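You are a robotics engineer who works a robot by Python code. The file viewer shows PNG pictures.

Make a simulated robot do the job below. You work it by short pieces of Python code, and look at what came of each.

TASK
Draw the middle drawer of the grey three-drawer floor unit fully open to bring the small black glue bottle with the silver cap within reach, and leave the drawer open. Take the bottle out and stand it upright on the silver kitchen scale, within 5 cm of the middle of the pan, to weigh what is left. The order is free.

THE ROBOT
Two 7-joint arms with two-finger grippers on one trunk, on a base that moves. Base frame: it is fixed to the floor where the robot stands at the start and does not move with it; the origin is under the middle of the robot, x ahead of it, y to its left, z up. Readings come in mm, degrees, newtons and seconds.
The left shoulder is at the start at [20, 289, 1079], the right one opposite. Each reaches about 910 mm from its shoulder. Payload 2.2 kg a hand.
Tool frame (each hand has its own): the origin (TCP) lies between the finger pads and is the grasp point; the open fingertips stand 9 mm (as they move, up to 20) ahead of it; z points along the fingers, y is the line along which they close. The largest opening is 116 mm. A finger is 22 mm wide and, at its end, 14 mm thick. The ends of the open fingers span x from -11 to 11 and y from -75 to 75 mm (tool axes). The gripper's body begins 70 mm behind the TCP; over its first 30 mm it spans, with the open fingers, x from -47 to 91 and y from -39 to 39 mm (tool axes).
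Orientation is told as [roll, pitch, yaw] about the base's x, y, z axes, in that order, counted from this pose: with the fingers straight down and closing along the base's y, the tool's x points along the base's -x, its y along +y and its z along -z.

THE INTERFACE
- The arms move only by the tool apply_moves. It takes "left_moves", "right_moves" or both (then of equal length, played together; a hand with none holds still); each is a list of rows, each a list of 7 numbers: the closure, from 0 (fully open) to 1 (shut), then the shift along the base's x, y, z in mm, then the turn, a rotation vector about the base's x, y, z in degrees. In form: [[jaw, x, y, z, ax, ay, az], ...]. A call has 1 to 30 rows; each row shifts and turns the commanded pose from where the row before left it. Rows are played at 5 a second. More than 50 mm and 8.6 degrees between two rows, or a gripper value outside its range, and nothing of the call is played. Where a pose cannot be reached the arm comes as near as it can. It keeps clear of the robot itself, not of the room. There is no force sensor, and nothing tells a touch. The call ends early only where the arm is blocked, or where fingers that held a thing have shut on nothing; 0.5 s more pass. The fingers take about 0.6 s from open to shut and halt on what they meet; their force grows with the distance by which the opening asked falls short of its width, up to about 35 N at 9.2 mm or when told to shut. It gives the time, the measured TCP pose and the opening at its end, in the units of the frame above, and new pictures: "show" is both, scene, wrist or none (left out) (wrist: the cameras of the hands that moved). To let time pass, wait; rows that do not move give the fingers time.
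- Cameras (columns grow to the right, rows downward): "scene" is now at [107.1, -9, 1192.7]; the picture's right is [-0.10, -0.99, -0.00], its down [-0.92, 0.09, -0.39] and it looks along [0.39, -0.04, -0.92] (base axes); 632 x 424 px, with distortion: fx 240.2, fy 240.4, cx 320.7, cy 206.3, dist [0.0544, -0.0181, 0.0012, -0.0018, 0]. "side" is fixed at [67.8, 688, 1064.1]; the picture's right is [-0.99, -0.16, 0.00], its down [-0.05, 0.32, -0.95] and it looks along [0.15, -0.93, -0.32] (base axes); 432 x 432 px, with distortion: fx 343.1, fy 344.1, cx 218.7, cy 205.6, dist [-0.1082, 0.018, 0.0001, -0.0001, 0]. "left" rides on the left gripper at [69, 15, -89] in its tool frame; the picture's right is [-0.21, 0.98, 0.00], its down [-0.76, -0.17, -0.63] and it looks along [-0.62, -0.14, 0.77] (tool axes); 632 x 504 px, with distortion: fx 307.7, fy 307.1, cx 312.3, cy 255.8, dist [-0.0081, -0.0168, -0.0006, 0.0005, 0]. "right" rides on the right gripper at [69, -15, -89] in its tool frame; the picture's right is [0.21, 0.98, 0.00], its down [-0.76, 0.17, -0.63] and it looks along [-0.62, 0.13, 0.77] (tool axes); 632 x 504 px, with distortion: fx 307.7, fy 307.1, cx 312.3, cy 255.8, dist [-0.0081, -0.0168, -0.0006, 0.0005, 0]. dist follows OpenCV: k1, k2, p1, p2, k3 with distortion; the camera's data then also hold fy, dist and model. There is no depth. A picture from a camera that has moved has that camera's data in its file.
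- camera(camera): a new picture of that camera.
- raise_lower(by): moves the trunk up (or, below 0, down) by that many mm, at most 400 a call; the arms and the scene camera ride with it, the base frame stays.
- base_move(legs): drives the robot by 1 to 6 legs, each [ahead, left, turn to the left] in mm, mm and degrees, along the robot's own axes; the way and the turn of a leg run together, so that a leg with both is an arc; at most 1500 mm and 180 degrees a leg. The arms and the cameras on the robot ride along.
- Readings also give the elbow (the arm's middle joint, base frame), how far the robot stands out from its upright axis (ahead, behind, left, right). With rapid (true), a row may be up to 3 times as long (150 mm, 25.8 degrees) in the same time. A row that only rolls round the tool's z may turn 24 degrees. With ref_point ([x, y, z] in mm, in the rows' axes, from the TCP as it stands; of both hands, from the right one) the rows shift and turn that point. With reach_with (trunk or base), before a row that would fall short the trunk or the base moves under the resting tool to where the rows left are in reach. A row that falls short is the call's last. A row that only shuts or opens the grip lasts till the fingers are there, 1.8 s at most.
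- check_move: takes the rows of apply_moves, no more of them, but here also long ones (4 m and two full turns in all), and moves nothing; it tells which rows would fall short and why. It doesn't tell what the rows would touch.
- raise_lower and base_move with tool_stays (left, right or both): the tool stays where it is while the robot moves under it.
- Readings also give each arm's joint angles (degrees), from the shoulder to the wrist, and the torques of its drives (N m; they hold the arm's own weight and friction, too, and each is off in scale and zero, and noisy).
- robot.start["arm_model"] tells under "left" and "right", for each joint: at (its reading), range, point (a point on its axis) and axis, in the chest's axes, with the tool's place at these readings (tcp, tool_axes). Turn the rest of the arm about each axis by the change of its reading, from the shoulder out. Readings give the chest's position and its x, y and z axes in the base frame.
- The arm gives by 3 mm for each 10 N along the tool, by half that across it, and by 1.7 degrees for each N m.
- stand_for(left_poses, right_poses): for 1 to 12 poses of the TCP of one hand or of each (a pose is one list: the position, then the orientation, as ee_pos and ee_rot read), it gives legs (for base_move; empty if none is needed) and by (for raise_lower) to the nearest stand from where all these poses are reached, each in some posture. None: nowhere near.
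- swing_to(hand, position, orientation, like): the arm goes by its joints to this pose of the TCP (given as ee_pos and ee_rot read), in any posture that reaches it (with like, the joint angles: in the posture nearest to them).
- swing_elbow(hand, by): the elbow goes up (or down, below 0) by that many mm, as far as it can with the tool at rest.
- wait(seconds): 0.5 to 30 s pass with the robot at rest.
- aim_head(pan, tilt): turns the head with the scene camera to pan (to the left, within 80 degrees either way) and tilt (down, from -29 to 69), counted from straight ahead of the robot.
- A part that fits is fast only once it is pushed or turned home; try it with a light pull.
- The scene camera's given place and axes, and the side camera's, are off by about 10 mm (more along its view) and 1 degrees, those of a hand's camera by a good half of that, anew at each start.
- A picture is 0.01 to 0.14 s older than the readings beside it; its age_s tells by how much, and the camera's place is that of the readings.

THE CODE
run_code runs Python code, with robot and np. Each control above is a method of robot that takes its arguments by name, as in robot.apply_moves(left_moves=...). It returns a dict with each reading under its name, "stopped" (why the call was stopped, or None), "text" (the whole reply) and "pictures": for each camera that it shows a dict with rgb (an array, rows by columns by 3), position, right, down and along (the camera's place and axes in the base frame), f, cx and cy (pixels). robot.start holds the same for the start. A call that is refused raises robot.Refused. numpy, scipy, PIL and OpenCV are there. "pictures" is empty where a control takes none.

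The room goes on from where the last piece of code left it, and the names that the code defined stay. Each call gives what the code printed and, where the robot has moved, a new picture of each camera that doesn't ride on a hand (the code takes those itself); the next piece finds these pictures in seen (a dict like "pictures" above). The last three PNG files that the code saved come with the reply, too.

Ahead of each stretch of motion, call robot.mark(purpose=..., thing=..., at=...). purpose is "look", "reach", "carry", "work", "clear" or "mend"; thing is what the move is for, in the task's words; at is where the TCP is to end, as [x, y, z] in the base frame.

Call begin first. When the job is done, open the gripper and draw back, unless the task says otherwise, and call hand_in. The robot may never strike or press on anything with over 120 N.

Request:
begin()

```text
The code runs in /workdir/runs/start0.
time_s: 0.0
left_ee_pos: [470.9, -43.8, 949.2]
left_ee_rot: [0.2, 0.0, 0.0]
left_grip_width: 114.3
left_joint angles: [112.0, 2.5, 75.0, 84.0, 113.6, 79.3, -103.6]
left_joint torques: [21.65, 3.17, 8.39, -3.46, 0.01, -0.09, -0.05]
left_elbow: [360.2, 273.1, 1208.0]
right_ee_pos: [393.2, -454.4, 981.0]
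right_ee_rot: [0.1, 0.1, 0.0]
right_grip_width: 114.4
right_joint angles: [162.0, 6.6, -23.4, 117.2, 1.8, -43.5, -25.5]
right_joint torques: [13.65, -5.37, -1.6, -6.11, 0.25, 0.07, 0.01]
right_elbow: [160.1, -343.1, 1412.8]
trunk travel left (down, up): [-223.0, 267.0]
robot x, y, heading: [-1.9, 2.7, 0.0]
stands out: [519.0, 297.0, 352.0, 529.0]
chest position: [3.0, -3.1, 1078.7]
chest axes: [[1.0, 0.0, -0.0039], [0.0, 1.0, 0.0021], [0.0039, -0.0021, 1.0]]
head pan, tilt: [-5.8, 66.7]
at 0 s; pictures: scene, side
```

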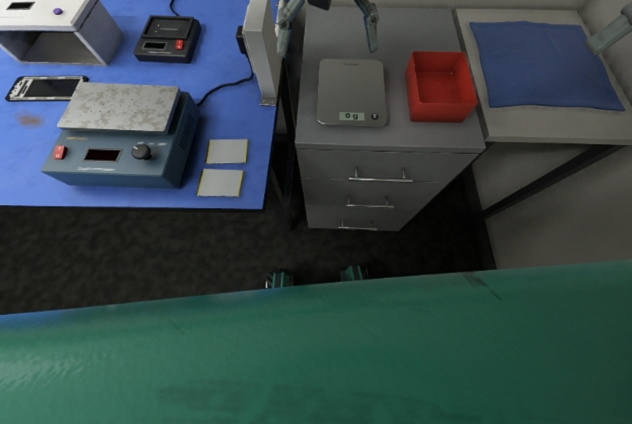

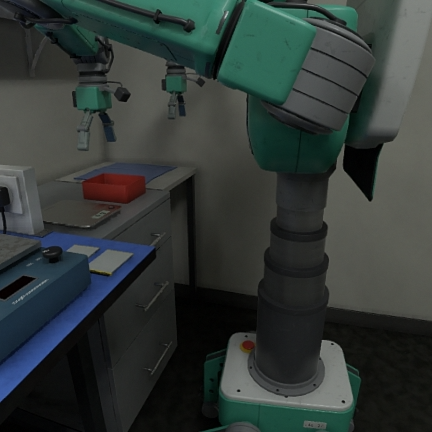

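```python
import cv2, json
from PIL import Image
print(robot.start.keys())
print(robot.start['text'])
print(robot.start['arm_model'])
P0={}
for c in ['scene','side','left','right']:
    r=robot.camera(camera=c)
    P0[c]=r['pictures'][c]
    print(c,{k:v for k,v in P0[c].items() if k!='rgb'})
def sv(p,name,s=2,box=None):
    im=Image.fromarray(np.array(p['rgb']).astype(np.uint8))
    if box: im=im.crop(box)
    im=im.resize((int(im.width*s),int(im.height*s)),Image.LANCZOS)
    im.save(name)
sv(P0['scene'],'a.png',4,(260,0,560,300))
sv(P0['left'],'b.png',2)
sv(P0['right'],'c.png',2)
```

```text
dict_keys(['stopped', 'text', 'time_s', 'left_ee_pos', 'left_ee_rot', 'left_grip_width', 'left_joint angles', 'left_joint torques', 'left_elbow', 'right_ee_pos', 'right_ee_rot', 'right_grip_width', 'right_joint angles', 'right_joint torques', 'right_elbow', 'trunk travel left (down, up)', 'robot x, y, heading', 'stands out', 'chest position', 'chest axes', 'head pan, tilt', 'pictures', 'arm_model'])
time_s: 0.0
left_ee_pos: [470.9, -43.8, 949.2]
left_ee_rot: [0.2, 0.0, 0.0]
left_grip_width: 114.3
left_joint angles: [112.0, 2.5, 75.0, 84.0, 113.6, 79.3, -103.6]
left_joint torques: [21.65, 3.17, 8.39, -3.46, 0.01, -0.09, -0.05]
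left_elbow: [360.2, 273.1, 1208.0]
right_ee_pos: [393.2, -454.4, 981.0]
right_ee_rot: [0.1, 0.1, 0.0]
right_grip_width: 114.4
right_joint angles: [162.0, 6.6, -23.4, 117.2, 1.8, -43.5, -25.5]
right_joint torques: [13.65, -5.37, -1.6, -6.11, 0.25, 0.07, 0.01]
right_elbow: [160.1, -343.1, 1412.8]
trunk travel left (down, up): [-223.0, 267.0]
robot x, y, heading: [-1.9, 2.7, 0.0]
stands out: [519.0, 297.0, 352.0, 529.0]
chest position: [3.0, -3.1, 1078.7]
chest axes: [[1.0, 0.0, -0.0039], [0.0, 1.0, 0.0021], [0.0039, -0.0021, 1.0]]
head pan, tilt: [-5.8, 66.7]
{'left': {'at': [112.01, 2.47, 75.0, 84.04, 113.58, 79.29, -103.57], 'range': [[-66.0, 170.0], [-23.0, 147.0], [-147.0, 147.0], [2.0, 144.0], [-164.0, 164.0], [-115.0, 115.0], [-172.0, 172.0]], 'point': [[15.8, 217.9, 0.7], [15.8, 290.8, 0.5], [116.7, 295.6, 41.8], [356.6, 276.6, 131.2], [409.9, 178.3, 124.2], [462.8, -40.1, 82.7], [463.2, -40.2, 27.7]], 'axis': [[0.0, -1.0, 0.0021], [-0.3785, 0.0019, 0.9256], [-0.9248, -0.0438, -0.378], [0.3553, 0.2567, -0.8988], [-0.2317, 0.9557, 0.1813], [0.9721, 0.2345, 0.0061], [-0.007, 0.0031, 1.0]], 'slides': [False, False, False, False, False, False, False], 'tcp': [464.3, -40.7, -124.9], 'tool_axes': [[-1.0, 0.0001, -0.007], [0.0001, 1.0, -0.0031], [0.007, -0.0031, -1.0]]}, 'right': {'at': [161.96, 6.63, -23.36, 117.15, 1.84, -43.54, -25.5], 'range': [[-66.0, 170.0], [-23.0, 147.0], [-147.0, 147.0], [2.0, 144.0], [-164.0, 164.0], [-115.0, 115.0], [-172.0, 172.0]], 'point': [[15.8, -213.4, 1.5], [15.8, -286.3, 1.7], [48.9, -298.7, 105.0], [153.2, -340.0, 335.9], [241.3, -381.0, 280.2], [384.5, -449.3, 115.8], [384.9, -449.5, 60.8]], 'axis': [[0.0, -1.0, 0.0021], [0.9521, -0.0006, -0.3059], [0.3038, -0.1135, 0.9459], [0.4099, 0.9118, -0.0222], [0.6266, -0.2992, -0.7196], [-0.431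, -0.9023, -0.0001], [0.007, -0.0032, -1.0]], 'slides': [False, False, False, False, False, False, False], 'tcp': [386.0, -450.0, -91.8], 'tool_axes': [[-1.0, 0.0006, -0.007], [0.0007, 1.0, -0.0032], [0.007, -0.0032, -1.0]]}}
scene {'position': array([ 107.1,   -9. , 1192.7]), 'right': array([-0.1011, -0.9949, -0.0017]), 'down': array([-0.9155,  0.0937, -0.3913]), 'along': array([ 0.3894, -0.038 , -0.9203]), 'f': 240.2, 'cx': 320.7, 'cy': 206.3, 'fy': 240.4, 'dist': array([ 0.0544, -0.0181,  0.0012, -0.0018,  0.    ]), 'model': 'radial', 'age_s': 0.019}
side {'position': array([  67.8,  688. , 1064.1]), 'right': array([-0.9869, -0.1614,  0.    ]), 'down': array([-0.052 ,  0.3179, -0.9467]), 'along': array([ 0.1528, -0.9343, -0.3221]), 'f': 343.1, 'cx': 218.7, 'cy': 205.6, 'fy': 344.1, 'dist': array([-1.082e-01,  1.800e-02,  1.000e-04, -1.000e-04,  0.000e+00]), 'model': 'radial', 'age_s': 0.058}
left {'position': array([ 403.5,  -30.8, 1038.6]), 'right': array([0.2153, 0.9766, 0.0021]), 'down': array([ 0.7568, -0.1682,  0.6316]), 'along': array([ 0.6171, -0.1344, -0.7753]), 'f': 307.7, 'cx': 312.3, 'cy': 255.8, 'fy': 307.1, 'dist': array([-0.0081, -0.0168, -0.0006,  0.0005,  0.    ]), 'model': 'radial', 'age_s': 0.022}
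right {'position': array([ 324.2, -468.2, 1068.7]), 'right': array([-2.148e-01,  9.766e-01,  9.000e-04]), 'down': array([0.7566, 0.1659, 0.6325]), 'along': array([ 0.6176,  0.1366, -0.7746]), 'f': 307.7, 'cx': 312.3, 'cy': 255.8, 'fy': 307.1, 'dist': array([-0.0081, -0.0168, -0.0006,  0.0005,  0.    ]), 'model': 'radial', 'age_s': 0.038}
at 0 s; pictures: a.png, b.png, c.png
```

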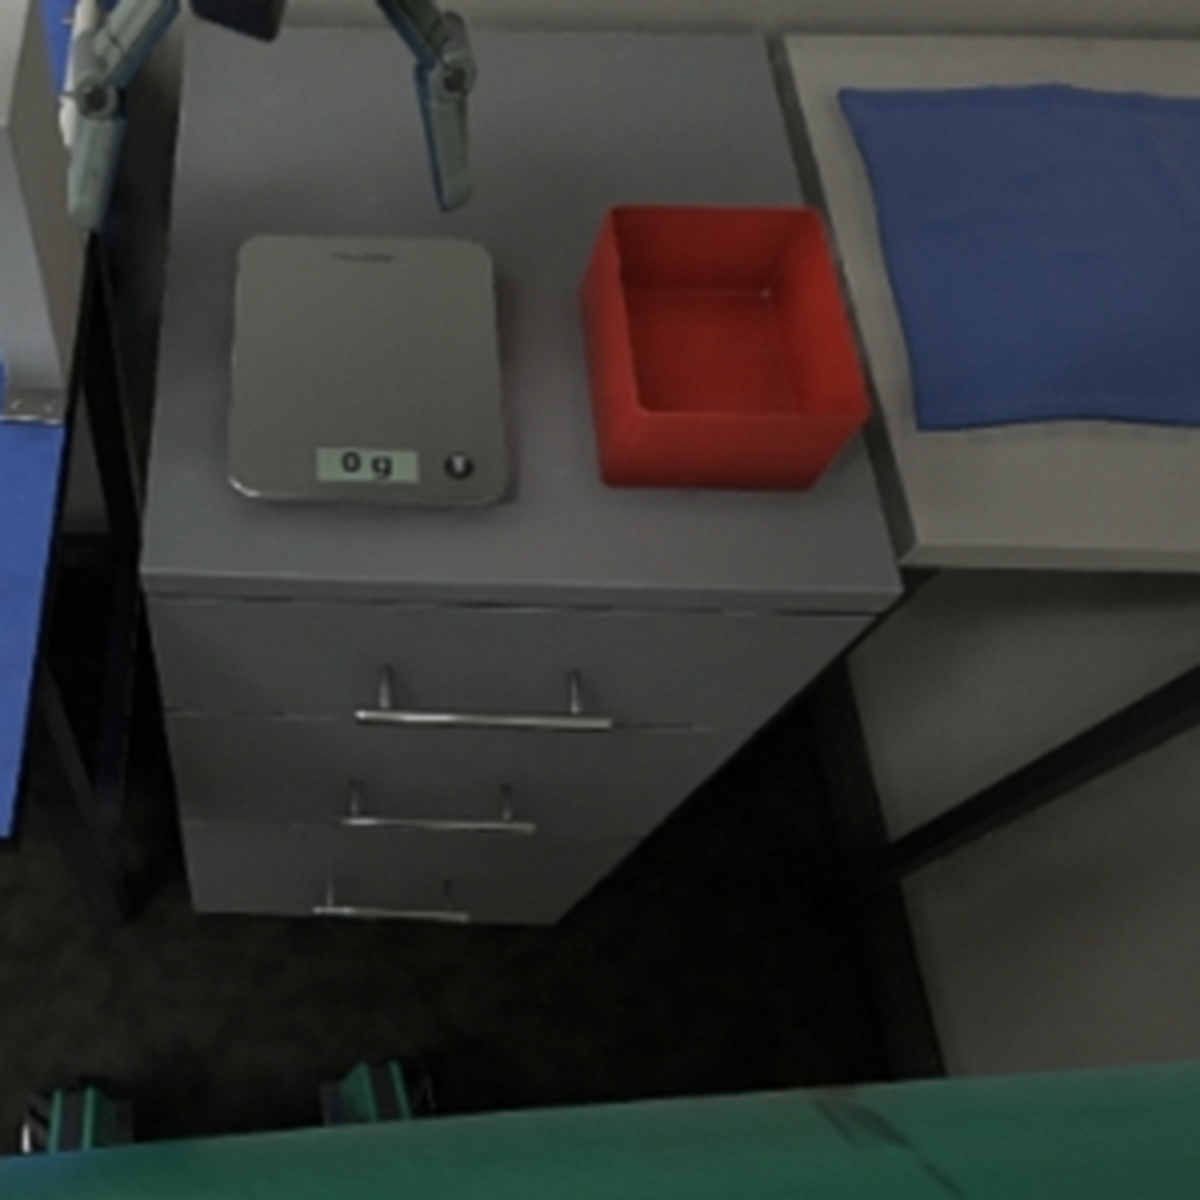

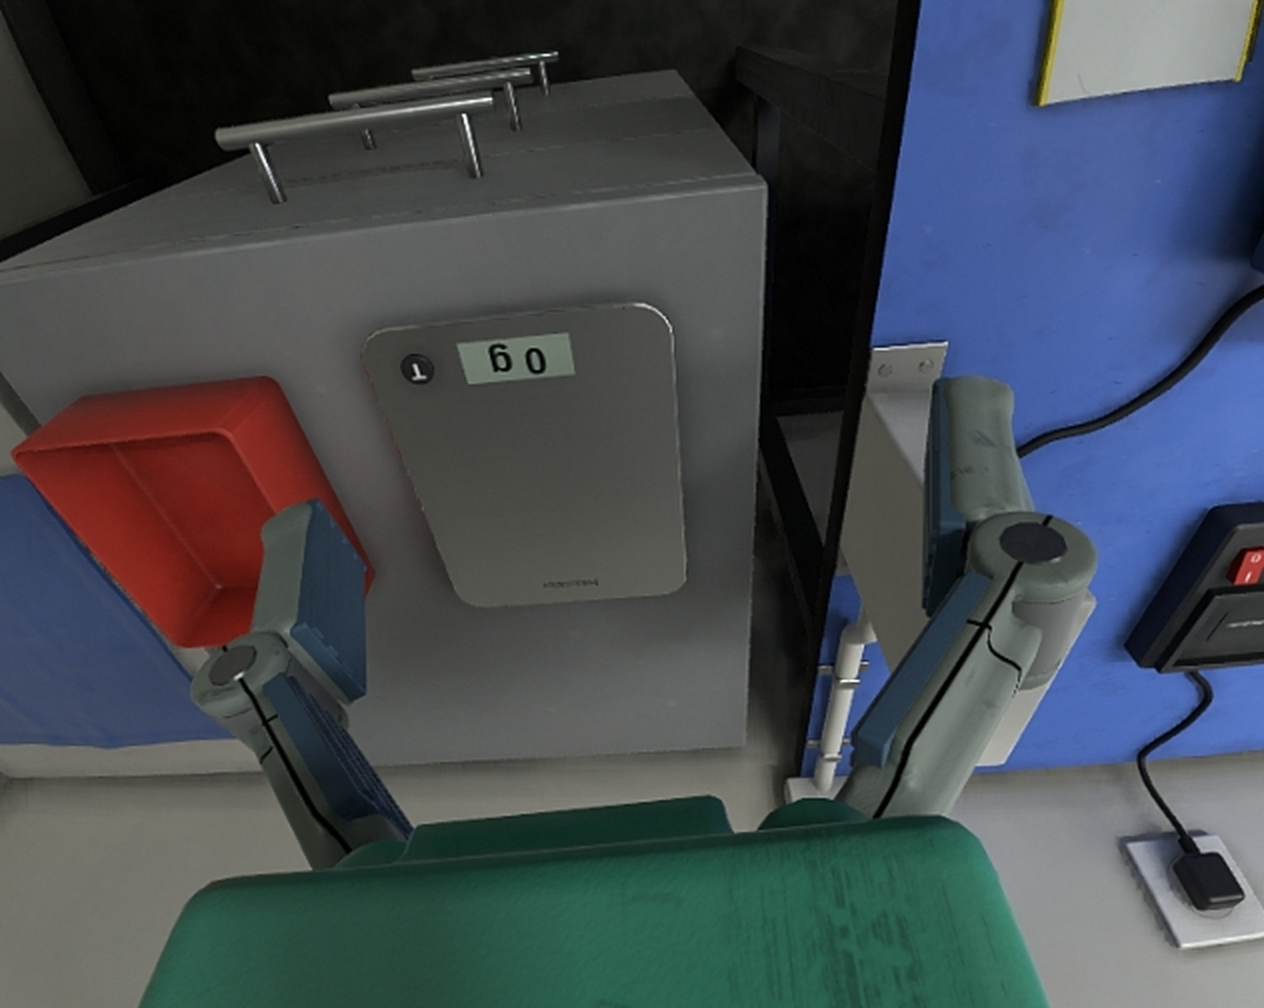

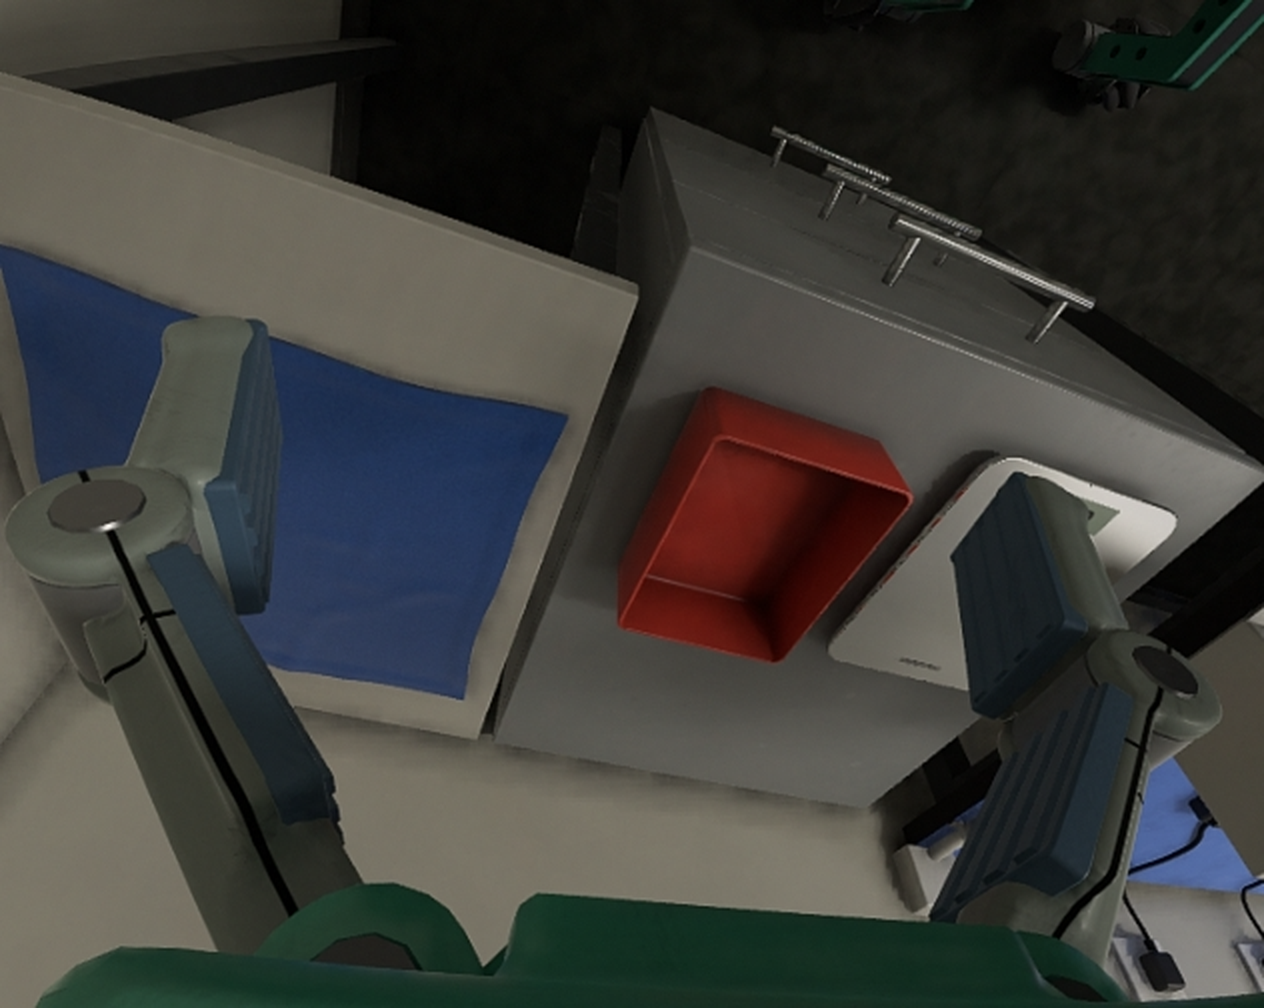

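```python
def ray(p,u,v):
    K=np.array([[p['f'],0,p['cx']],[0,p.get('fy',p['f']),p['cy']],[0,0,1]])
    xy=cv2.undistortPointsIter(np.array([[[u,v]]],float),K,np.array(p['dist'],float),None,None,(3,100,1e-9))[0,0]
    d=np.array(p['right'])*xy[0]+np.array(p['down'])*xy[1]+np.array(p['along'])
    return np.array(p['position'],float),d/np.linalg.norm(d)
def proj(p,X):
    X=np.atleast_2d(np.array(X,float))-np.array(p['position'])
    R=np.array([p['right'],p['down'],p['along']])
    K=np.array([[p['f'],0,p['cx']],[0,p.get('fy',p['f']),p['cy']],[0,0,1]])
    uv,_=cv2.projectPoints((X@R.T).reshape(-1,1,3),np.zeros(3),np.zeros(3),K,np.array(p['dist'],float))
    return uv.reshape(-1,2)
def tri(obs):
    A=np.zeros((3,3));b=np.zeros(3);rs=[ray(*o) for o in obs]
    for o,d in rs:
        M=np.eye(3)-np.outer(d,d);A+=M;b+=M@o
    X=np.linalg.solve(A,b)
    return X.round(1),[round(float(np.linalg.norm(np.cross(X-o,d))),1) for o,d in rs]
def onz(p,u,v,z):
    o,d=ray(p,u,v);return (o+d*(z-o[2])/d[2]).round(1)
def px(u,v,s,off=(0,0)): return ((u+.5)/s-.5+off[0],(v+.5)/s-.5+off[1])
S=lambda u,v:(P0['scene'],*px(u,v,4,(260,0)))
L=lambda u,v:(P0['left'],*px(u,v,2))
Rr=lambda u,v:(P0['right'],*px(u,v,2))
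pts={'top+':[S(357,715),L(492,102),Rr(1094,304)],'top-':[S(611,723),L(217,141),Rr(893,222)],
'mid+':[S(342,821),L(530,74),Rr(980,235)],'mid-':[S(535,827),L(330,100),Rr(826,171)],
'bot+':[S(314,910),L(557,56),Rr(889,180)],'bot-':[S(468,917),L(412,75),Rr(772,131)],
'cTop+':[S(141,572),L(766,187),Rr(1263,470)],'cTop-':[S(902,591),Rr(692,246)],
'cBot+':[S(196,911),L(676,70)],'cBot-':[S(556,924),Rr(651,107)],
'cBack+':[S(187,28),L(745,746),Rr(868,808)],'cBack-':[S(765,35),Rr(495,742)],
'midpost+':[S(355,783),L(517,128),Rr(938,263)],'midpost-':[S(505,787),L(370,147),Rr(823,217)],
'button':[S(459,466),L(417,369)],'logo':[S(363,258),L(570,583),Rr(919,664)]}
for k,o in pts.items(): print(k,*tri(o))
sv(P0['side'],'a.png',3)
sv(P0['side'],'b.png',5,(20,160,220,420))
sv(P0['scene'],'c.png',2)
```

```text
top+ [ 414.6 -110.1  640.4] [4.0, 9.3, 7.5]
top- [ 396.5 -274.6  632.6] [6.4, 9.5, 6.4]
mid+ [ 414.1 -113.   465.4] [7.1, 9.1, 5.7]
mid- [ 395.9 -273.1  457.4] [6.2, 7.4, 4.6]
bot+ [ 416.2 -110.9  214.5] [2.9, 5.0, 5.5]
bot- [ 396.6 -273.   208.5] [3.9, 5.3, 3.6]
cTop+ [470.3  17.5 730. ] [1.8, 6.7, 6.8]
cTop- [ 408.7 -413.8  733.4] [0.6, 0.6]
cBot+ [468.7  17.9  96.4] [3.8, 3.8]
cBot- [ 412.1 -412.4   85.8] [0.1, 0.1]
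cBack+ [952.1 -43.9 738.8] [9.1, 11.6, 3.2]
cBack- [ 884.8 -473.1  750.3] [0.4, 0.4]
midpost+ [ 448.2 -133.   458.5] [3.6, 6.8, 6.1]
midpost- [ 434.2 -258.   454.1] [4.9, 7.2, 5.6]
button [ 528.9 -179.8  727.8] [5.2, 5.2]
logo [ 684.7 -137.3  752. ] [7.8, 7.6, 0.4]
at 0 s; pictures: a.png, b.png, c.png
```

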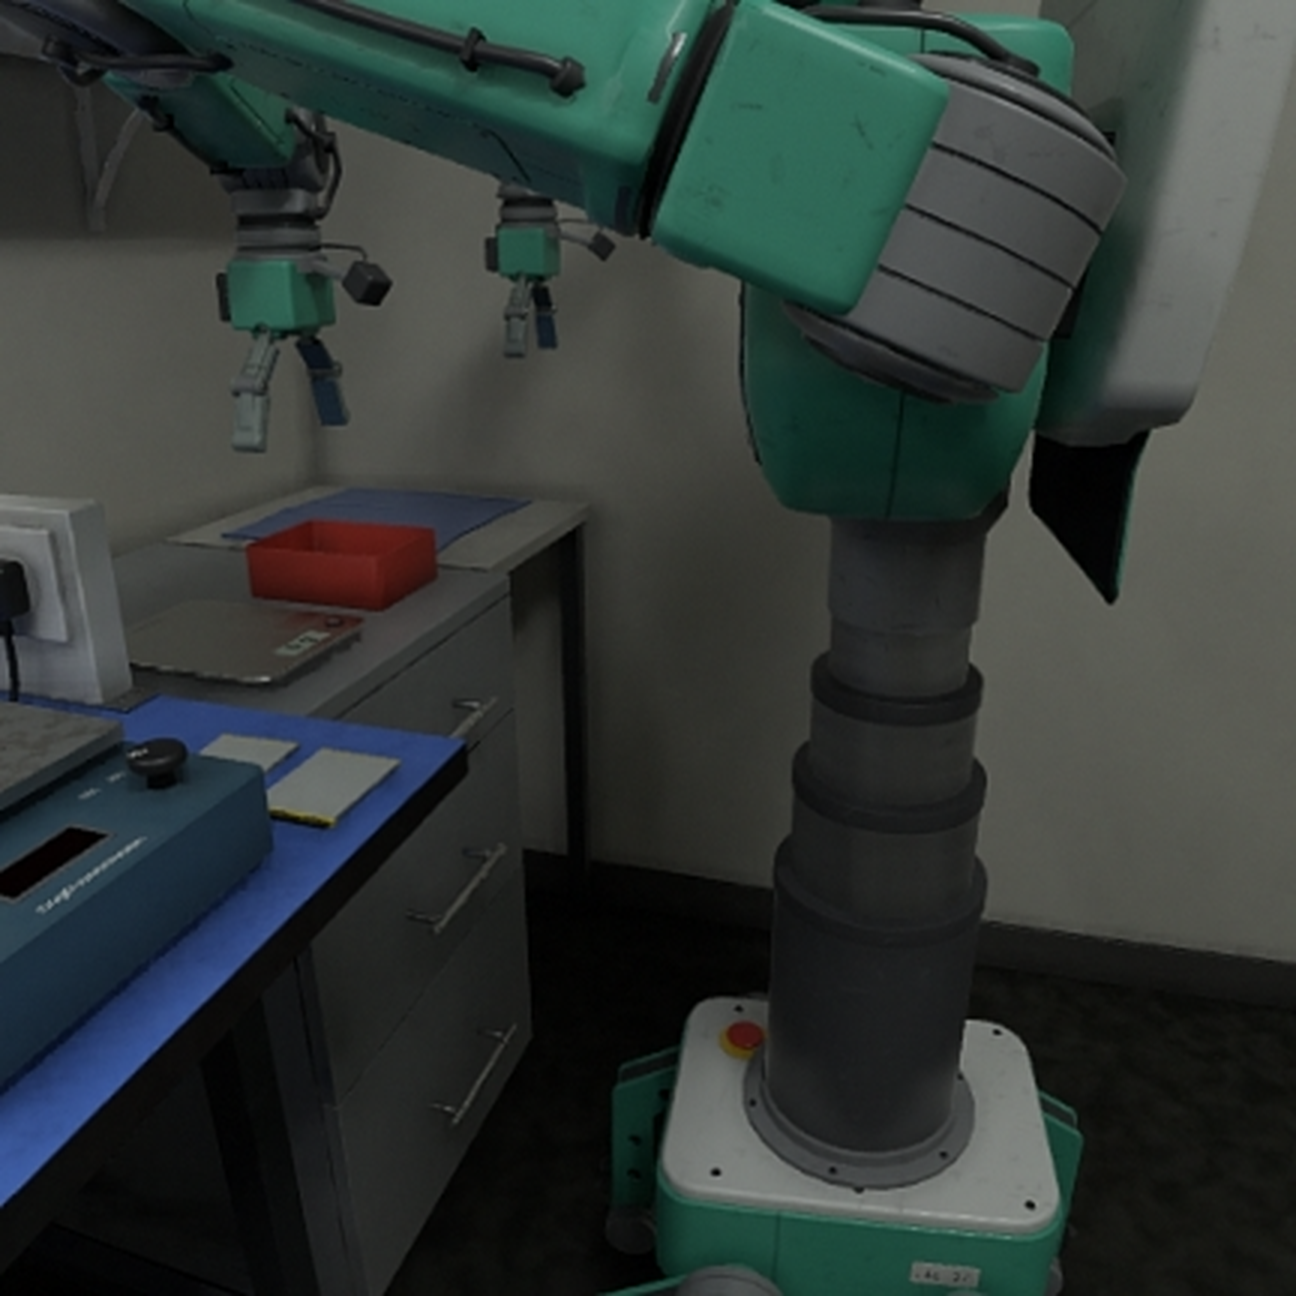

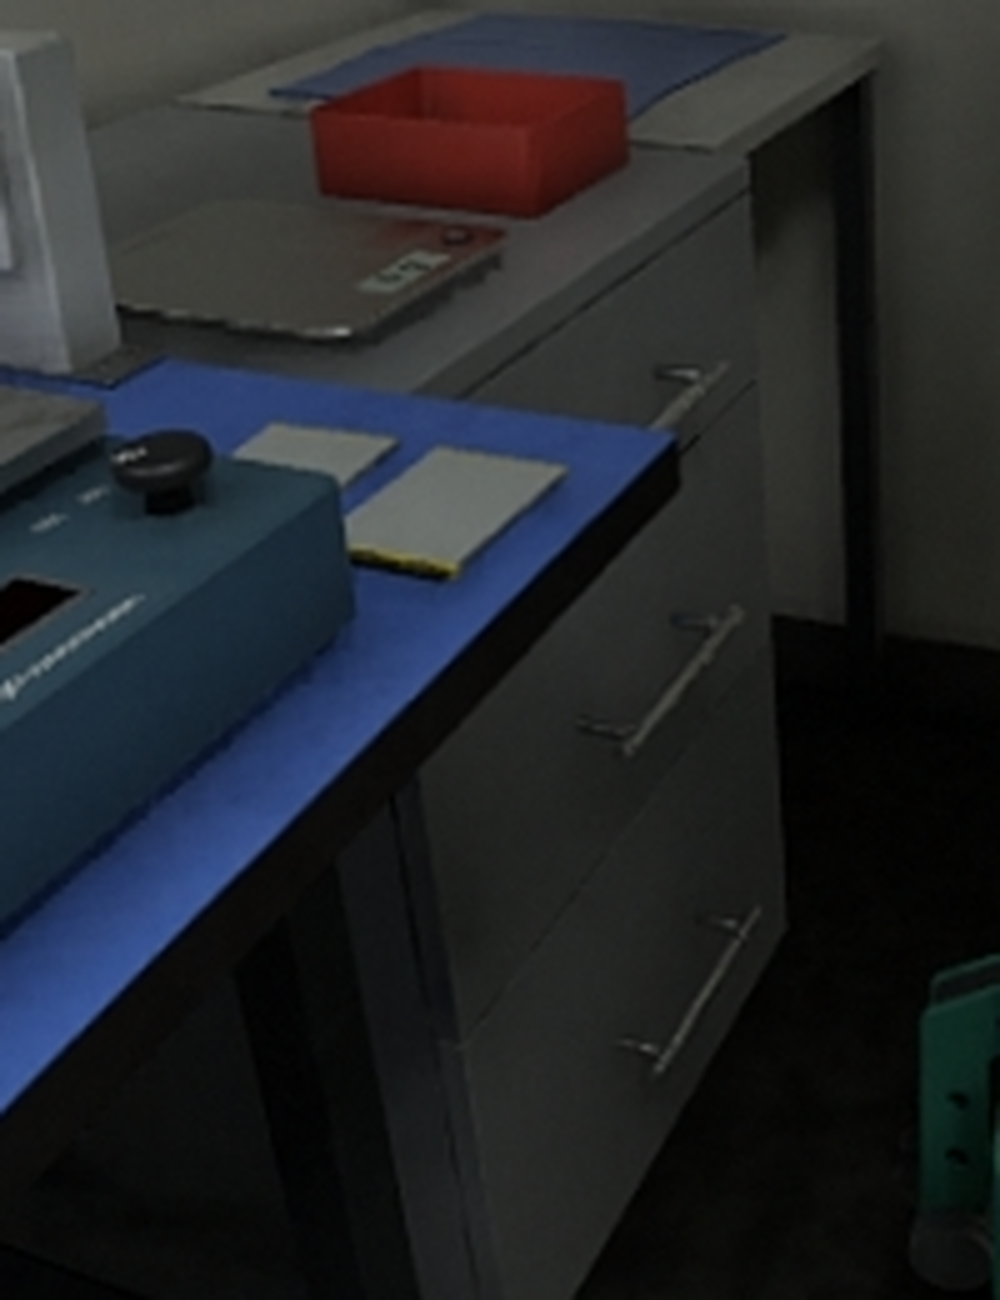

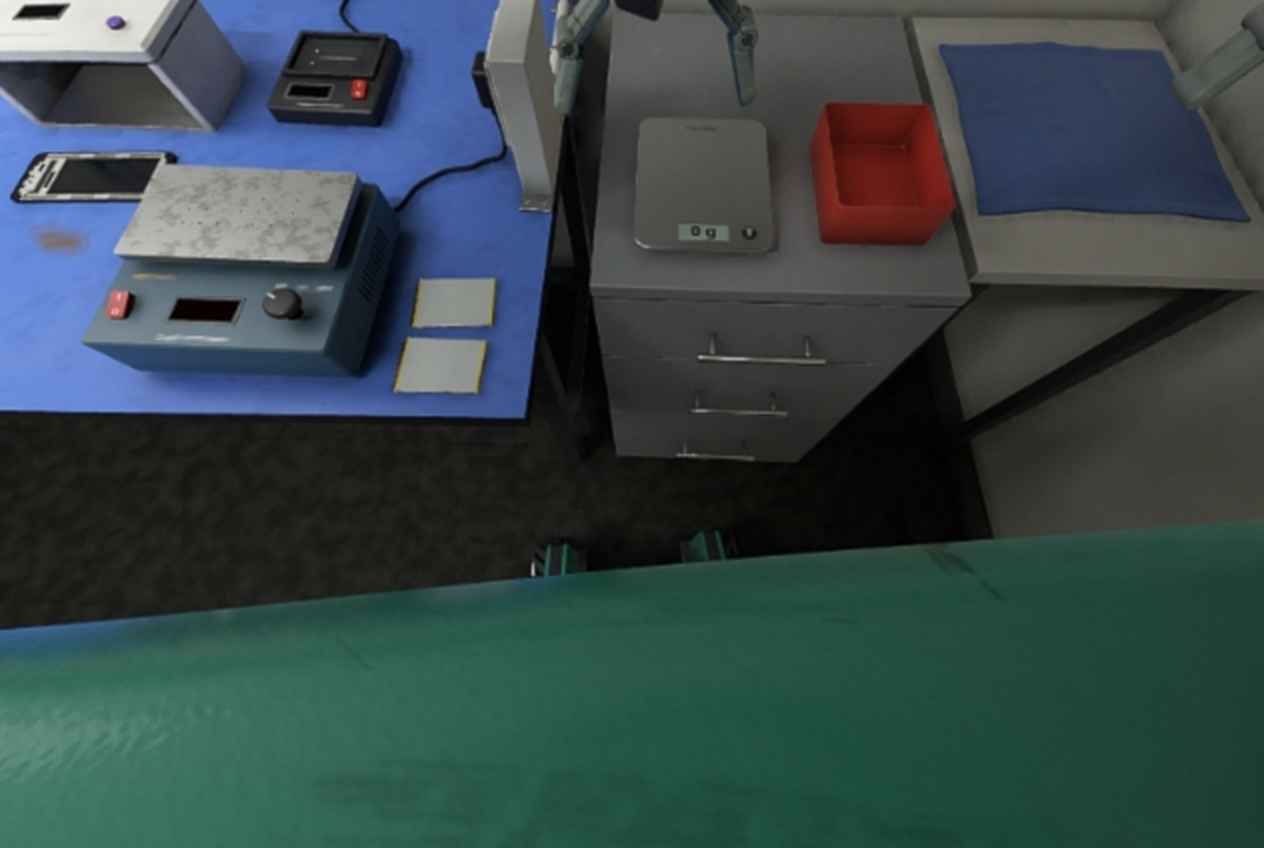

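```python
from scipy.optimize import least_squares
from scipy.spatial.transform import Rotation as Rot
D5=lambda u,v:(P0['side'],*px(u,v,5,(20,160)))
D3=lambda u,v:(P0['side'],*px(u,v,3))
S2=lambda u,v:(P0['scene'],*px(u,v,2))
for k in P0: P0[k]['name']=k
pts['mid+'].append(D5(627,752));pts['mid-'].append(D5(741,608))
pts['bot+'].append(D5(657,1075));pts['bot-'].append(D5(758,910))
pts['top-'].append(D5(724,366));pts['cTop-'].append(D5(749,161));pts['cBot-'].append(D5(787,927))
pts['midpost+'].append(D5(580,724));pts['midpost-'].append(D5(673,621));pts['button'].append(D5(458,235))
pts['tabcorner']=[S2(526,418),D5(678,433)]
pts['sidetab']=[S(917,545),Rr(637,292),D5(712,149)]
pts['redFL']=[S(640,415),L(228,431),Rr(911,498),D5(533,128)]
pts['redFR']=[S(868,415),L(14,455),Rr(720,436),D5(625,80)]
pts['redBL']=[S(612,208),Rr(779,660),D5(313,108)]
pts['redBR']=[S(818,210),L(180,645),Rr(620,626),D5(418,66)]
pts['card1']=[S2(496,279),L(1040,105),D5(270,424)]
def corr(p,c):
    q=dict(p);R=np.array([p['right'],p['down'],p['along']]).T
    R2=R@Rot.from_rotvec(np.radians(c[3:])).as_matrix()
    q['position']=np.array(p['position'])+R@c[:3];q['right'],q['down'],q['along']=R2.T
    return q
names=['scene','side','left','right'];keys=list(pts)
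sig={'scene':[6,6,10,.6,.6,.6],'side':[6,6,10,.6,.6,.6],'left':[3.5,3.5,6,.35,.35,.35],'right':[3.5,3.5,6,.35,.35,.35]}
def res(x):
    C={n:x[6*i:6*i+6] for i,n in enumerate(names)};X=dict(zip(keys,x[24:].reshape(-1,3)));r=[]
    for n in names: r+=list(C[n]/sig[n])
    for k in keys:
        for p,u,v in pts[k]: r+=list((proj(corr(p,C[p['name']]),X[k])[0]-[u,v])/0.7)
    for a,b in [('top+','top-'),('mid+','mid-'),('bot+','bot-'),('cTop+','cTop-'),('cTop+','cBack+'),('cTop+','cBack-'),('mid+','midpost+'),('mid+','midpost-'),('cBot+','cBot-')]: r.append(X[a][2]-X[b][2])
    for a,b in [('top+','mid+'),('bot+','mid+'),('top-','mid-'),('bot-','mid-')]: r+=list((X[a]-X[b])[:2])
    return np.array(r)
x0=np.r_[np.zeros(24),np.ravel([tri(pts[k])[0] for k in keys])]
s=least_squares(res,x0,loss='soft_l1')
C={n:s.x[6*i:6*i+6] for i,n in enumerate(names)};X=dict(zip(keys,s.x[24:].reshape(-1,3)))
print(np.sqrt(np.mean(s.fun**2)))
for n in C: print(n,C[n].round(2))
for k in X: print(k,X[k].round(1))
Q0={n:corr(P0[n],C[n]) for n in names}
cq=lambda o:(Q0[o[0]['name']],o[1],o[2])
print('post top',tri([cq(S2(524,61)),cq(D3(102,502))]),tri([cq(S2(487,59)),cq(D3(68,512))]))
print('post foot',tri([cq(S2(551,211)),cq(L(873,347))]))
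for z in (200,230,260):
  print(z,[onz(*cq(D3(u,v)),z) for u,v in [(716,1172),(738,1009),(997,1032),(1030,1205)]])
print('wheels',onz(*cq(S2(560,540)),150),onz(*cq(S2(710,531)),150))
for u,v in [(640,118),(767,120),(775,250),(634,248)]: print(onz(*cq(S2(u,v)),X['logo'][2]))
sv(P0['side'],'a.png',4,(170,220,432,432))
im=np.clip((np.array(P0['side']['rgb'])/255.)**0.55*255,0,255)
sv({'rgb':im},'b.png',3)
```

```text
0.674354206593537
scene [-1.88 -1.58 -1.1  -0.66 -0.41 -0.9 ]
side [ 0.99  0.31  4.04 -0.19  0.21 -0.23]
left [  0.2   -5.38 -15.37  -0.42  -0.14   0.33]
right [-1.96  3.24  7.08  0.52 -0.08  0.18]
top+ [ 413.  -107.9  632.7]
top- [ 393.8 -273.4  632.1]
mid+ [ 412.8 -108.   450.5]
mid- [ 393.1 -272.6  450.9]
bot+ [ 412.9 -107.9  198.8]
bot- [ 393.  -272.4  198.8]
cTop+ [470.9  24.5 720.4]
cTop- [ 415.8 -413.5  720.8]
cBot+ [466.9  26.8  57.9]
cBot- [ 413.3 -412.7   57.9]
cBack+ [978.9 -35.5 720.8]
cBack- [ 925.7 -476.8  720.7]
midpost+ [ 446.4 -130.6  450.2]
midpost- [ 431.3 -256.7  449.8]
button [ 512.5 -168.4  744.3]
logo [ 693.2 -135.3  741. ]
tabcorner [290.4  90.8 762.2]
sidetab [ 447.1 -436.1  719.1]
redFL [ 507.4 -260.   781.4]
redFR [ 491.9 -381.5  782.3]
redBL [ 665.7 -280.4  782.3]
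redBR [ 653.3 -402.1  781.2]
card1 [452.1 123.7 767.6]
post top (array([569.1,  58.6, 909. ]), [1.5, 1.5]) (array([572.5,  90.8, 909.4]), [1.9, 1.9])
post foot (array([540. ,  61.4, 769.9]), [0.0, 0.0])
200 [array([127.6, -93.5, 200. ]), array([ 127.9, -346.2,  200. ]), array([-186.5, -348.8,  200. ]), array([-186. ,  -94.4,  200. ])]
230 [array([125.5, -66.4, 230. ]), array([ 125.8, -310.4,  230. ]), array([-177.7, -312.8,  230. ]), array([-177.2,  -67.3,  230. ])]
260 [array([123.4, -39.4, 260. ]), array([ 123.7, -274.5,  260. ]), array([-168.8, -276.9,  260. ]), array([-168.4,  -40.2,  260. ])]
wheels [263.5 155.3 150. ] [ 254.8 -162.7  150. ]
[719.8 -55.6 741. ]
[ 700.6 -223.6  741. ]
[ 487.6 -195.3  741. ]
[505.3 -30.4 741. ]
at 0 s; pictures: a.png, b.png
```

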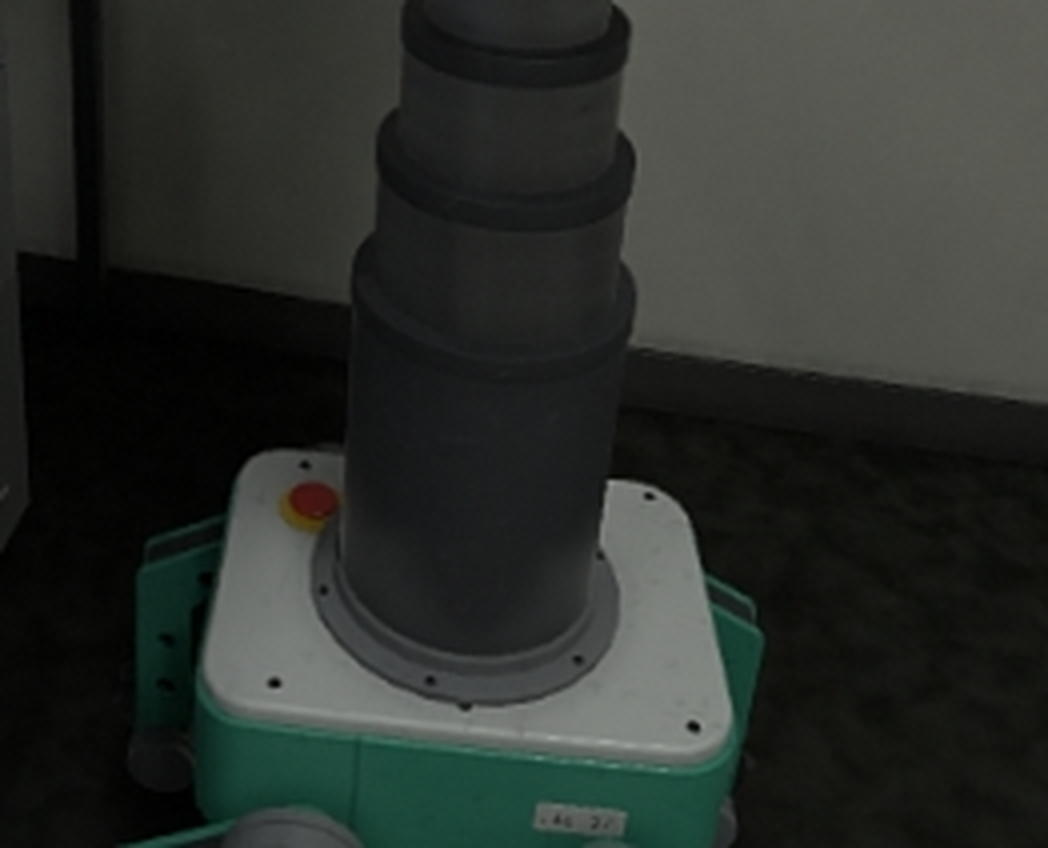

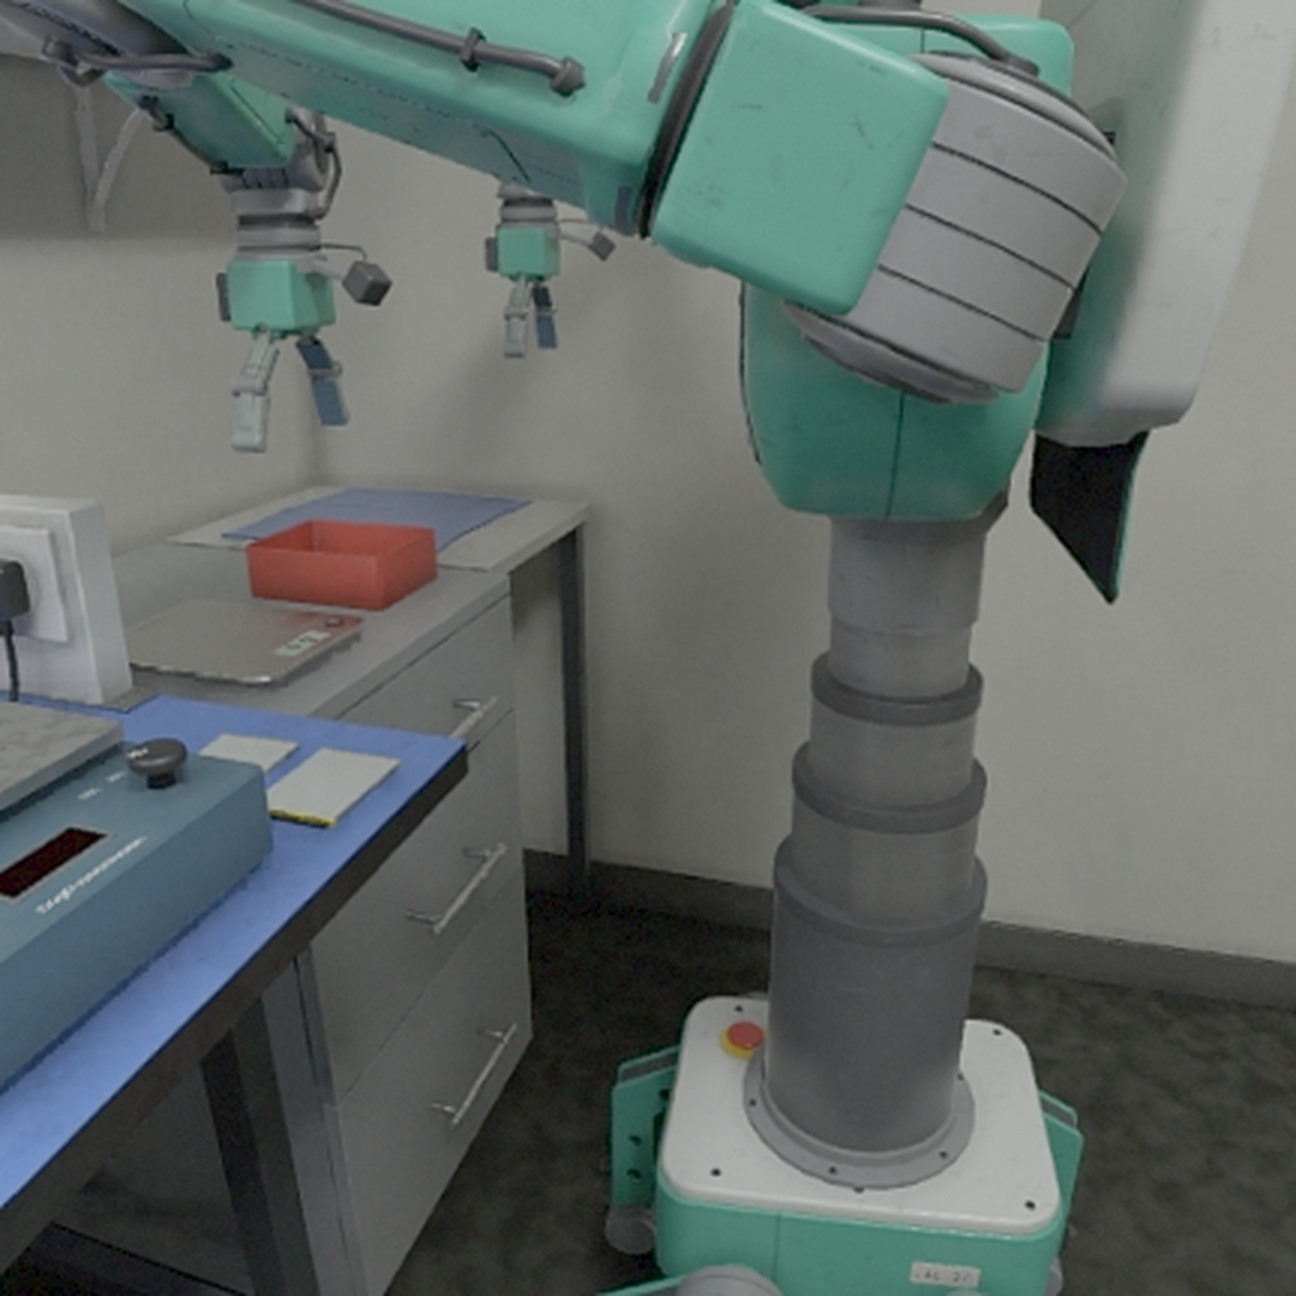

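```python
robot.mark(purpose='look',thing='free floor to the left of the drawer unit',at=[393,-454,981])
r=robot.aim_head(pan=80,tilt=45)
p=r['pictures']['scene'];PL=p
print({k:v for k,v in p.items() if k!='rgb'})
g=lambda p,e=0.6:{'rgb':np.clip((np.array(p['rgb'])/255.)**e*255,0,255)}
sv(g(p),'a.png',2)
print(proj(p,[[68,688,1064],[68,688,0],[0,500,0],[-300,500,0],[300,500,0]])*2)
print('leg',tri([cq(S2(710,531)),cq(D3(620,1070))]),tri([cq(Rr(1080,50)),cq(D3(630,1232))]),tri([cq(Rr(1180,88)),cq(D3(616,1085))]))
o,d=ray(*cq(D3(730,1268)))
for y in (130,150,180,200): print(o+d*(y-o[1])/d[1])
```

```text
{'position': array([  59.1,   88.1, 1223.1]), 'right': array([ 0.9846, -0.1748, -0.0041]), 'down': array([-0.1263, -0.6949, -0.7079]), 'along': array([ 0.1208,  0.6976, -0.7063]), 'f': 240.2, 'cx': 320.7, 'cy': 206.3, 'fy': 240.4, 'dist': array([ 0.0544, -0.0181,  0.0012, -0.0018,  0.    ]), 'model': 'radial', 'age_s': 0.047}
[[553.45840871 132.22155179]
 [606.93421725 581.73300058]
 [587.80021319 663.23187852]
 [454.25425965 690.60778562]
 [711.33468708 639.23654179]]
leg (array([ 237.1, -144.5,  272.1]), [0.6, 0.6]) (array([216.8,  22.1, 233. ]), [21.3, 21.3]) (array([232.5,  23.6, 411.5]), [26.2, 26.2])
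[ 96.53280477 130.         347.56114728]
[ 95.4821694  150.         373.36412868]
[ 93.90621635 180.         412.06860078]
[ 92.85558099 200.         437.87158219]
at 2 s; pictures: scene, side, a.png
```

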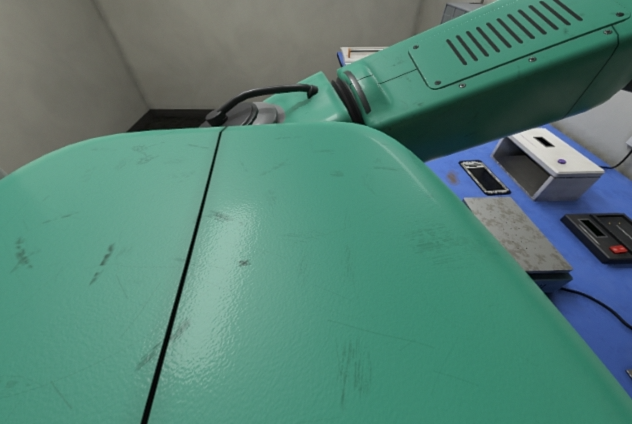

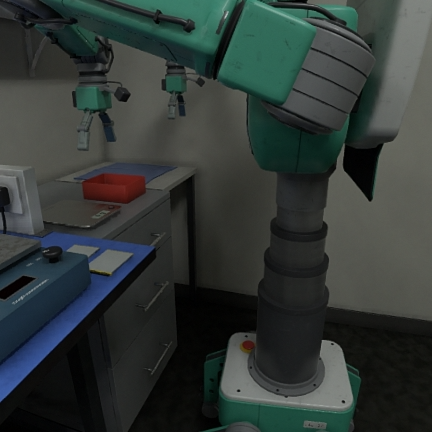

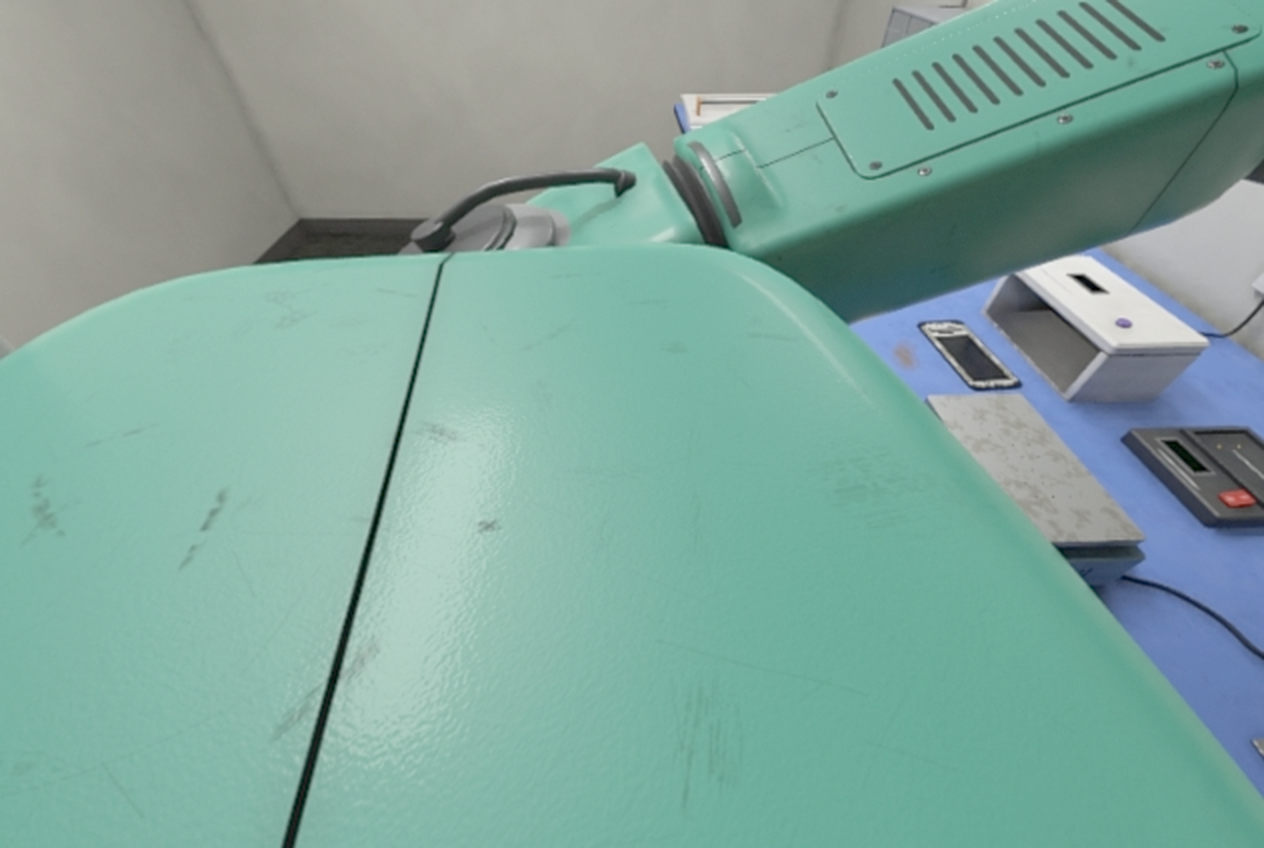

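```python
print('corner',onz(PL,150,109,100),'hotplate',tri([cq(S2(358,174)),(PL,*px(1143,540,2))]))
AM=robot.start['arm_model']
def fk(side,q,cp,ca=np.eye(3)):
    m=AM[side];R=np.eye(3);t=np.zeros(3);P=[]
    for i in range(7):
        p=np.array(m['point'][i]);a=np.array(m['axis'][i]);a=a/np.linalg.norm(a)
        P.append(R@p+t)
        Ri=Rot.from_rotvec(a*np.radians(q[i]-m['at'][i])).as_matrix()
        t=R@(p-Ri@p)+t;R=R@Ri
    A=np.array(ca).T
    return A@(R@np.array(m['tcp'])+t)+cp, A@R@np.array(m['tool_axes']).T, np.array(P)@A.T+cp
R0=np.diag([-1.,1,-1])
def rpy2R(e): return Rot.from_euler('xyz',e,degrees=True).as_matrix()@R0
def R2rpy(R): return Rot.from_matrix(R@R0).as_euler('xyz',degrees=True)
def ik(side,p,R,q0,cp,ca=np.eye(3),fix=None):
    rg=np.array(AM[side]['range'])
    def f(q):
        a,b,_=fk(side,q,cp,ca)
        e=np.r_[a-p,np.degrees(Rot.from_matrix(b@R.T).as_rotvec())*3,(q-q0)*0.01]
        return e if fix is None else np.r_[e,(q[fix[0]]-fix[1])*.5]
    s=least_squares(f,np.clip(q0,rg[:,0]+.1,rg[:,1]-.1),bounds=(rg[:,0],rg[:,1]))
    return s.x,np.linalg.norm(s.fun[:6])
yawU=-7.0
nU=np.array([np.cos(np.radians(yawU)),np.sin(np.radians(yawU)),0]);lU=np.array([-nU[1],nU[0],0]);Z=np.array([0,0,1.])
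def Rh(th,sg):
    z=nU*np.cos(np.radians(th))-Z*np.sin(np.radians(th));x=sg*lU
    return np.array([x,np.cross(z,x),z]).T
H=(X['mid+']+X['mid-'])/2
cp=np.array([3,307,1078.7])
rng=np.random.default_rng(0);rg=np.array(AM['right']['range'])
for sg in (1,-1):
    R=Rh(20,sg);print('sg',sg,R2rpy(R).round(1))
    for j3 in (-20,20,50,80,110,140):
        sols=[]
        for t in range(8):
            q0=rng.uniform(rg[:,0],rg[:,1]);q0[:4]=[20,30,j3,60]
            q,e=ik('right',H-nU*60,R,q0,cp,fix=(2,j3))
            if e<1 and not any(np.abs(q-s).max()<10 for s in sols): sols.append(q)
        for q in sols:
            q2=q;es=[]
            for d in (0,100,200,300,400,480):
                q2,e=ik('right',H-nU*d,R,q2,cp);es.append(round(e))
            print(q.round(),fk('right',q,cp)[2][3].round(),'->',q2.round(),es)
```

```text
corner [-1286.6  2978.    100. ] hotplate (array([535.5, 239.6, 832.7]), [0.8, 0.8])
sg 1 [ 70.   0. -97.]
[ 47.   7. -20.  73.   7.  94. 114.] [263. -36. 815.] -> [ -6.  -7. -41.  59.  54. 115. 129.] [0, 0, 0, 0, 0, 0]
[  45.    2.  -28.   73. -164.  -93.  -60.] [256.  -7. 804.] -> [  -6.   -7.  -41.   59. -126. -115.  -51.] [0, 0, 0, 0, 0, 0]
[ 47.  34.  20.  73. 148. -88. -94.] [ 225. -174.  850.] -> [  -9.   34.   48.   59.  126. -115. -100.] [0, 0, 0, 0, 0, 0]
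[ 47.  34.  20.  73. -32.  88.  86.] [ 225. -174.  850.] -> [ -9.  34.  48.  59. -54. 115.  80.] [0, 0, 0, 0, 0, 0]
[  36.   47.   50.   73.  129.  -77. -106.] [ 159. -228.  852.] -> [  -9.   34.   49.   59.  125. -115. -100.] [0, 0, 0, 0, 0, 0]
[ 36.  47.  50.  73. -51.  77.  74.] [ 159. -228.  852.] -> [ -9.  34.  49.  59. -55. 115.  80.] [0, 0, 0, 0, 0, 0]
[ 19.  52.  80.  73. -66.  66.  67.] [  96. -246.  843.] -> [-19.  39.  73.  59. -74. 105.  75.] [0, 0, 0, 0, 0, 0]
[  19.   52.   80.   73.  114.  -66. -113.] [  96. -246.  843.] -> [ -19.   39.   73.   59.  106. -106. -105.] [0, 0, 0, 0, 0, 0]
[  1.  51. 110.  73. -79.  54.  62.] [  36. -243.  828.] -> [-32.  39. 100.  59. -93.  95.  74.] [0, 0, 0, 0, 0, 0]
[   1.   51.  110.   73.  101.  -54. -118.] [  36. -243.  828.] -> [ -32.   39.  100.   59.   87.  -95. -106.] [0, 0, 0, 0, 0, 0]
[ -14.   43.  140.   73.   83.  -40. -118.] [ -25. -215.  805.] -> [ -45.   35.  129.   59.   66.  -83. -103.] [0, 0, 0, 0, 0, 0]
[-14.  43. 140.  73. -97.  40.  62.] [ -25. -215.  805.] -> [ -45.   35.  129.   59. -114.   83.   77.] [0, 0, 0, 0, 0, 0]
sg -1 [-70.   0.  83.]
[ 47.   7. -20.  73.   7.  94. -66.] [263. -37. 815.] -> [ -6.  -7. -41.  59.  54. 115. -51.] [0, 0, 0, 0, 0, 0]
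[  45.    2.  -28.   73. -164.  -93.  120.] [256.  -7. 804.] -> [  -6.   -7.  -41.   59. -126. -115.  129.] [0, 0, 0, 0, 0, 0]
[ 47.  34.  20.  73. 148. -88.  86.] [ 225. -174.  850.] -> [  -9.   34.   48.   59.  126. -115.   80.] [0, 0, 0, 0, 0, 0]
[ 47.  34.  20.  73. -32.  88. -94.] [ 225. -174.  850.] -> [  -9.   34.   48.   59.  -54.  115. -100.] [0, 0, 0, 0, 0, 0]
[ 35.  47.  50.  73. 129. -77.  74.] [ 159. -228.  852.] -> [  -9.   34.   49.   59.  125. -115.   80.] [0, 0, 0, 0, 0, 0]
[  36.   47.   50.   73.  -51.   77. -106.] [ 159. -228.  852.] -> [  -9.   34.   49.   59.  -55.  115. -100.] [0, 0, 0, 0, 0, 0]
[ 19.  52.  80.  73. 114. -66.  67.] [  96. -246.  843.] -> [ -19.   39.   73.   59.  106. -106.   75.] [0, 0, 0, 0, 0, 0]
[  19.   52.   80.   73.  -66.   66. -113.] [  96. -246.  843.] -> [ -19.   39.   73.   59.  -74.  105. -105.] [0, 0, 0, 0, 0, 0]
[   1.   51.  110.   73.  -79.   54. -118.] [  36. -243.  828.] -> [ -32.   39.  100.   59.  -93.   95. -106.] [0, 0, 0, 0, 0, 0]
[  1.  51. 110.  73. 101. -54.  62.] [  36. -243.  828.] -> [-32.  39. 100.  59.  87. -95.  74.] [0, 0, 0, 0, 0, 0]
[ -14.   43.  140.   73.  -97.   40. -118.] [ -25. -215.  805.] -> [ -45.   35.  129.   59. -114.   83. -103.] [0, 0, 0, 0, 0, 0]
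[-14.  43. 140.  73.  83. -40.  62.] [ -25. -215.  805.] -> [-45.  35. 129.  59.  66. -83.  77.] [0, 0, 0, 0, 0, 0]
at 2 s; pictures: none, as the robot has not moved
```

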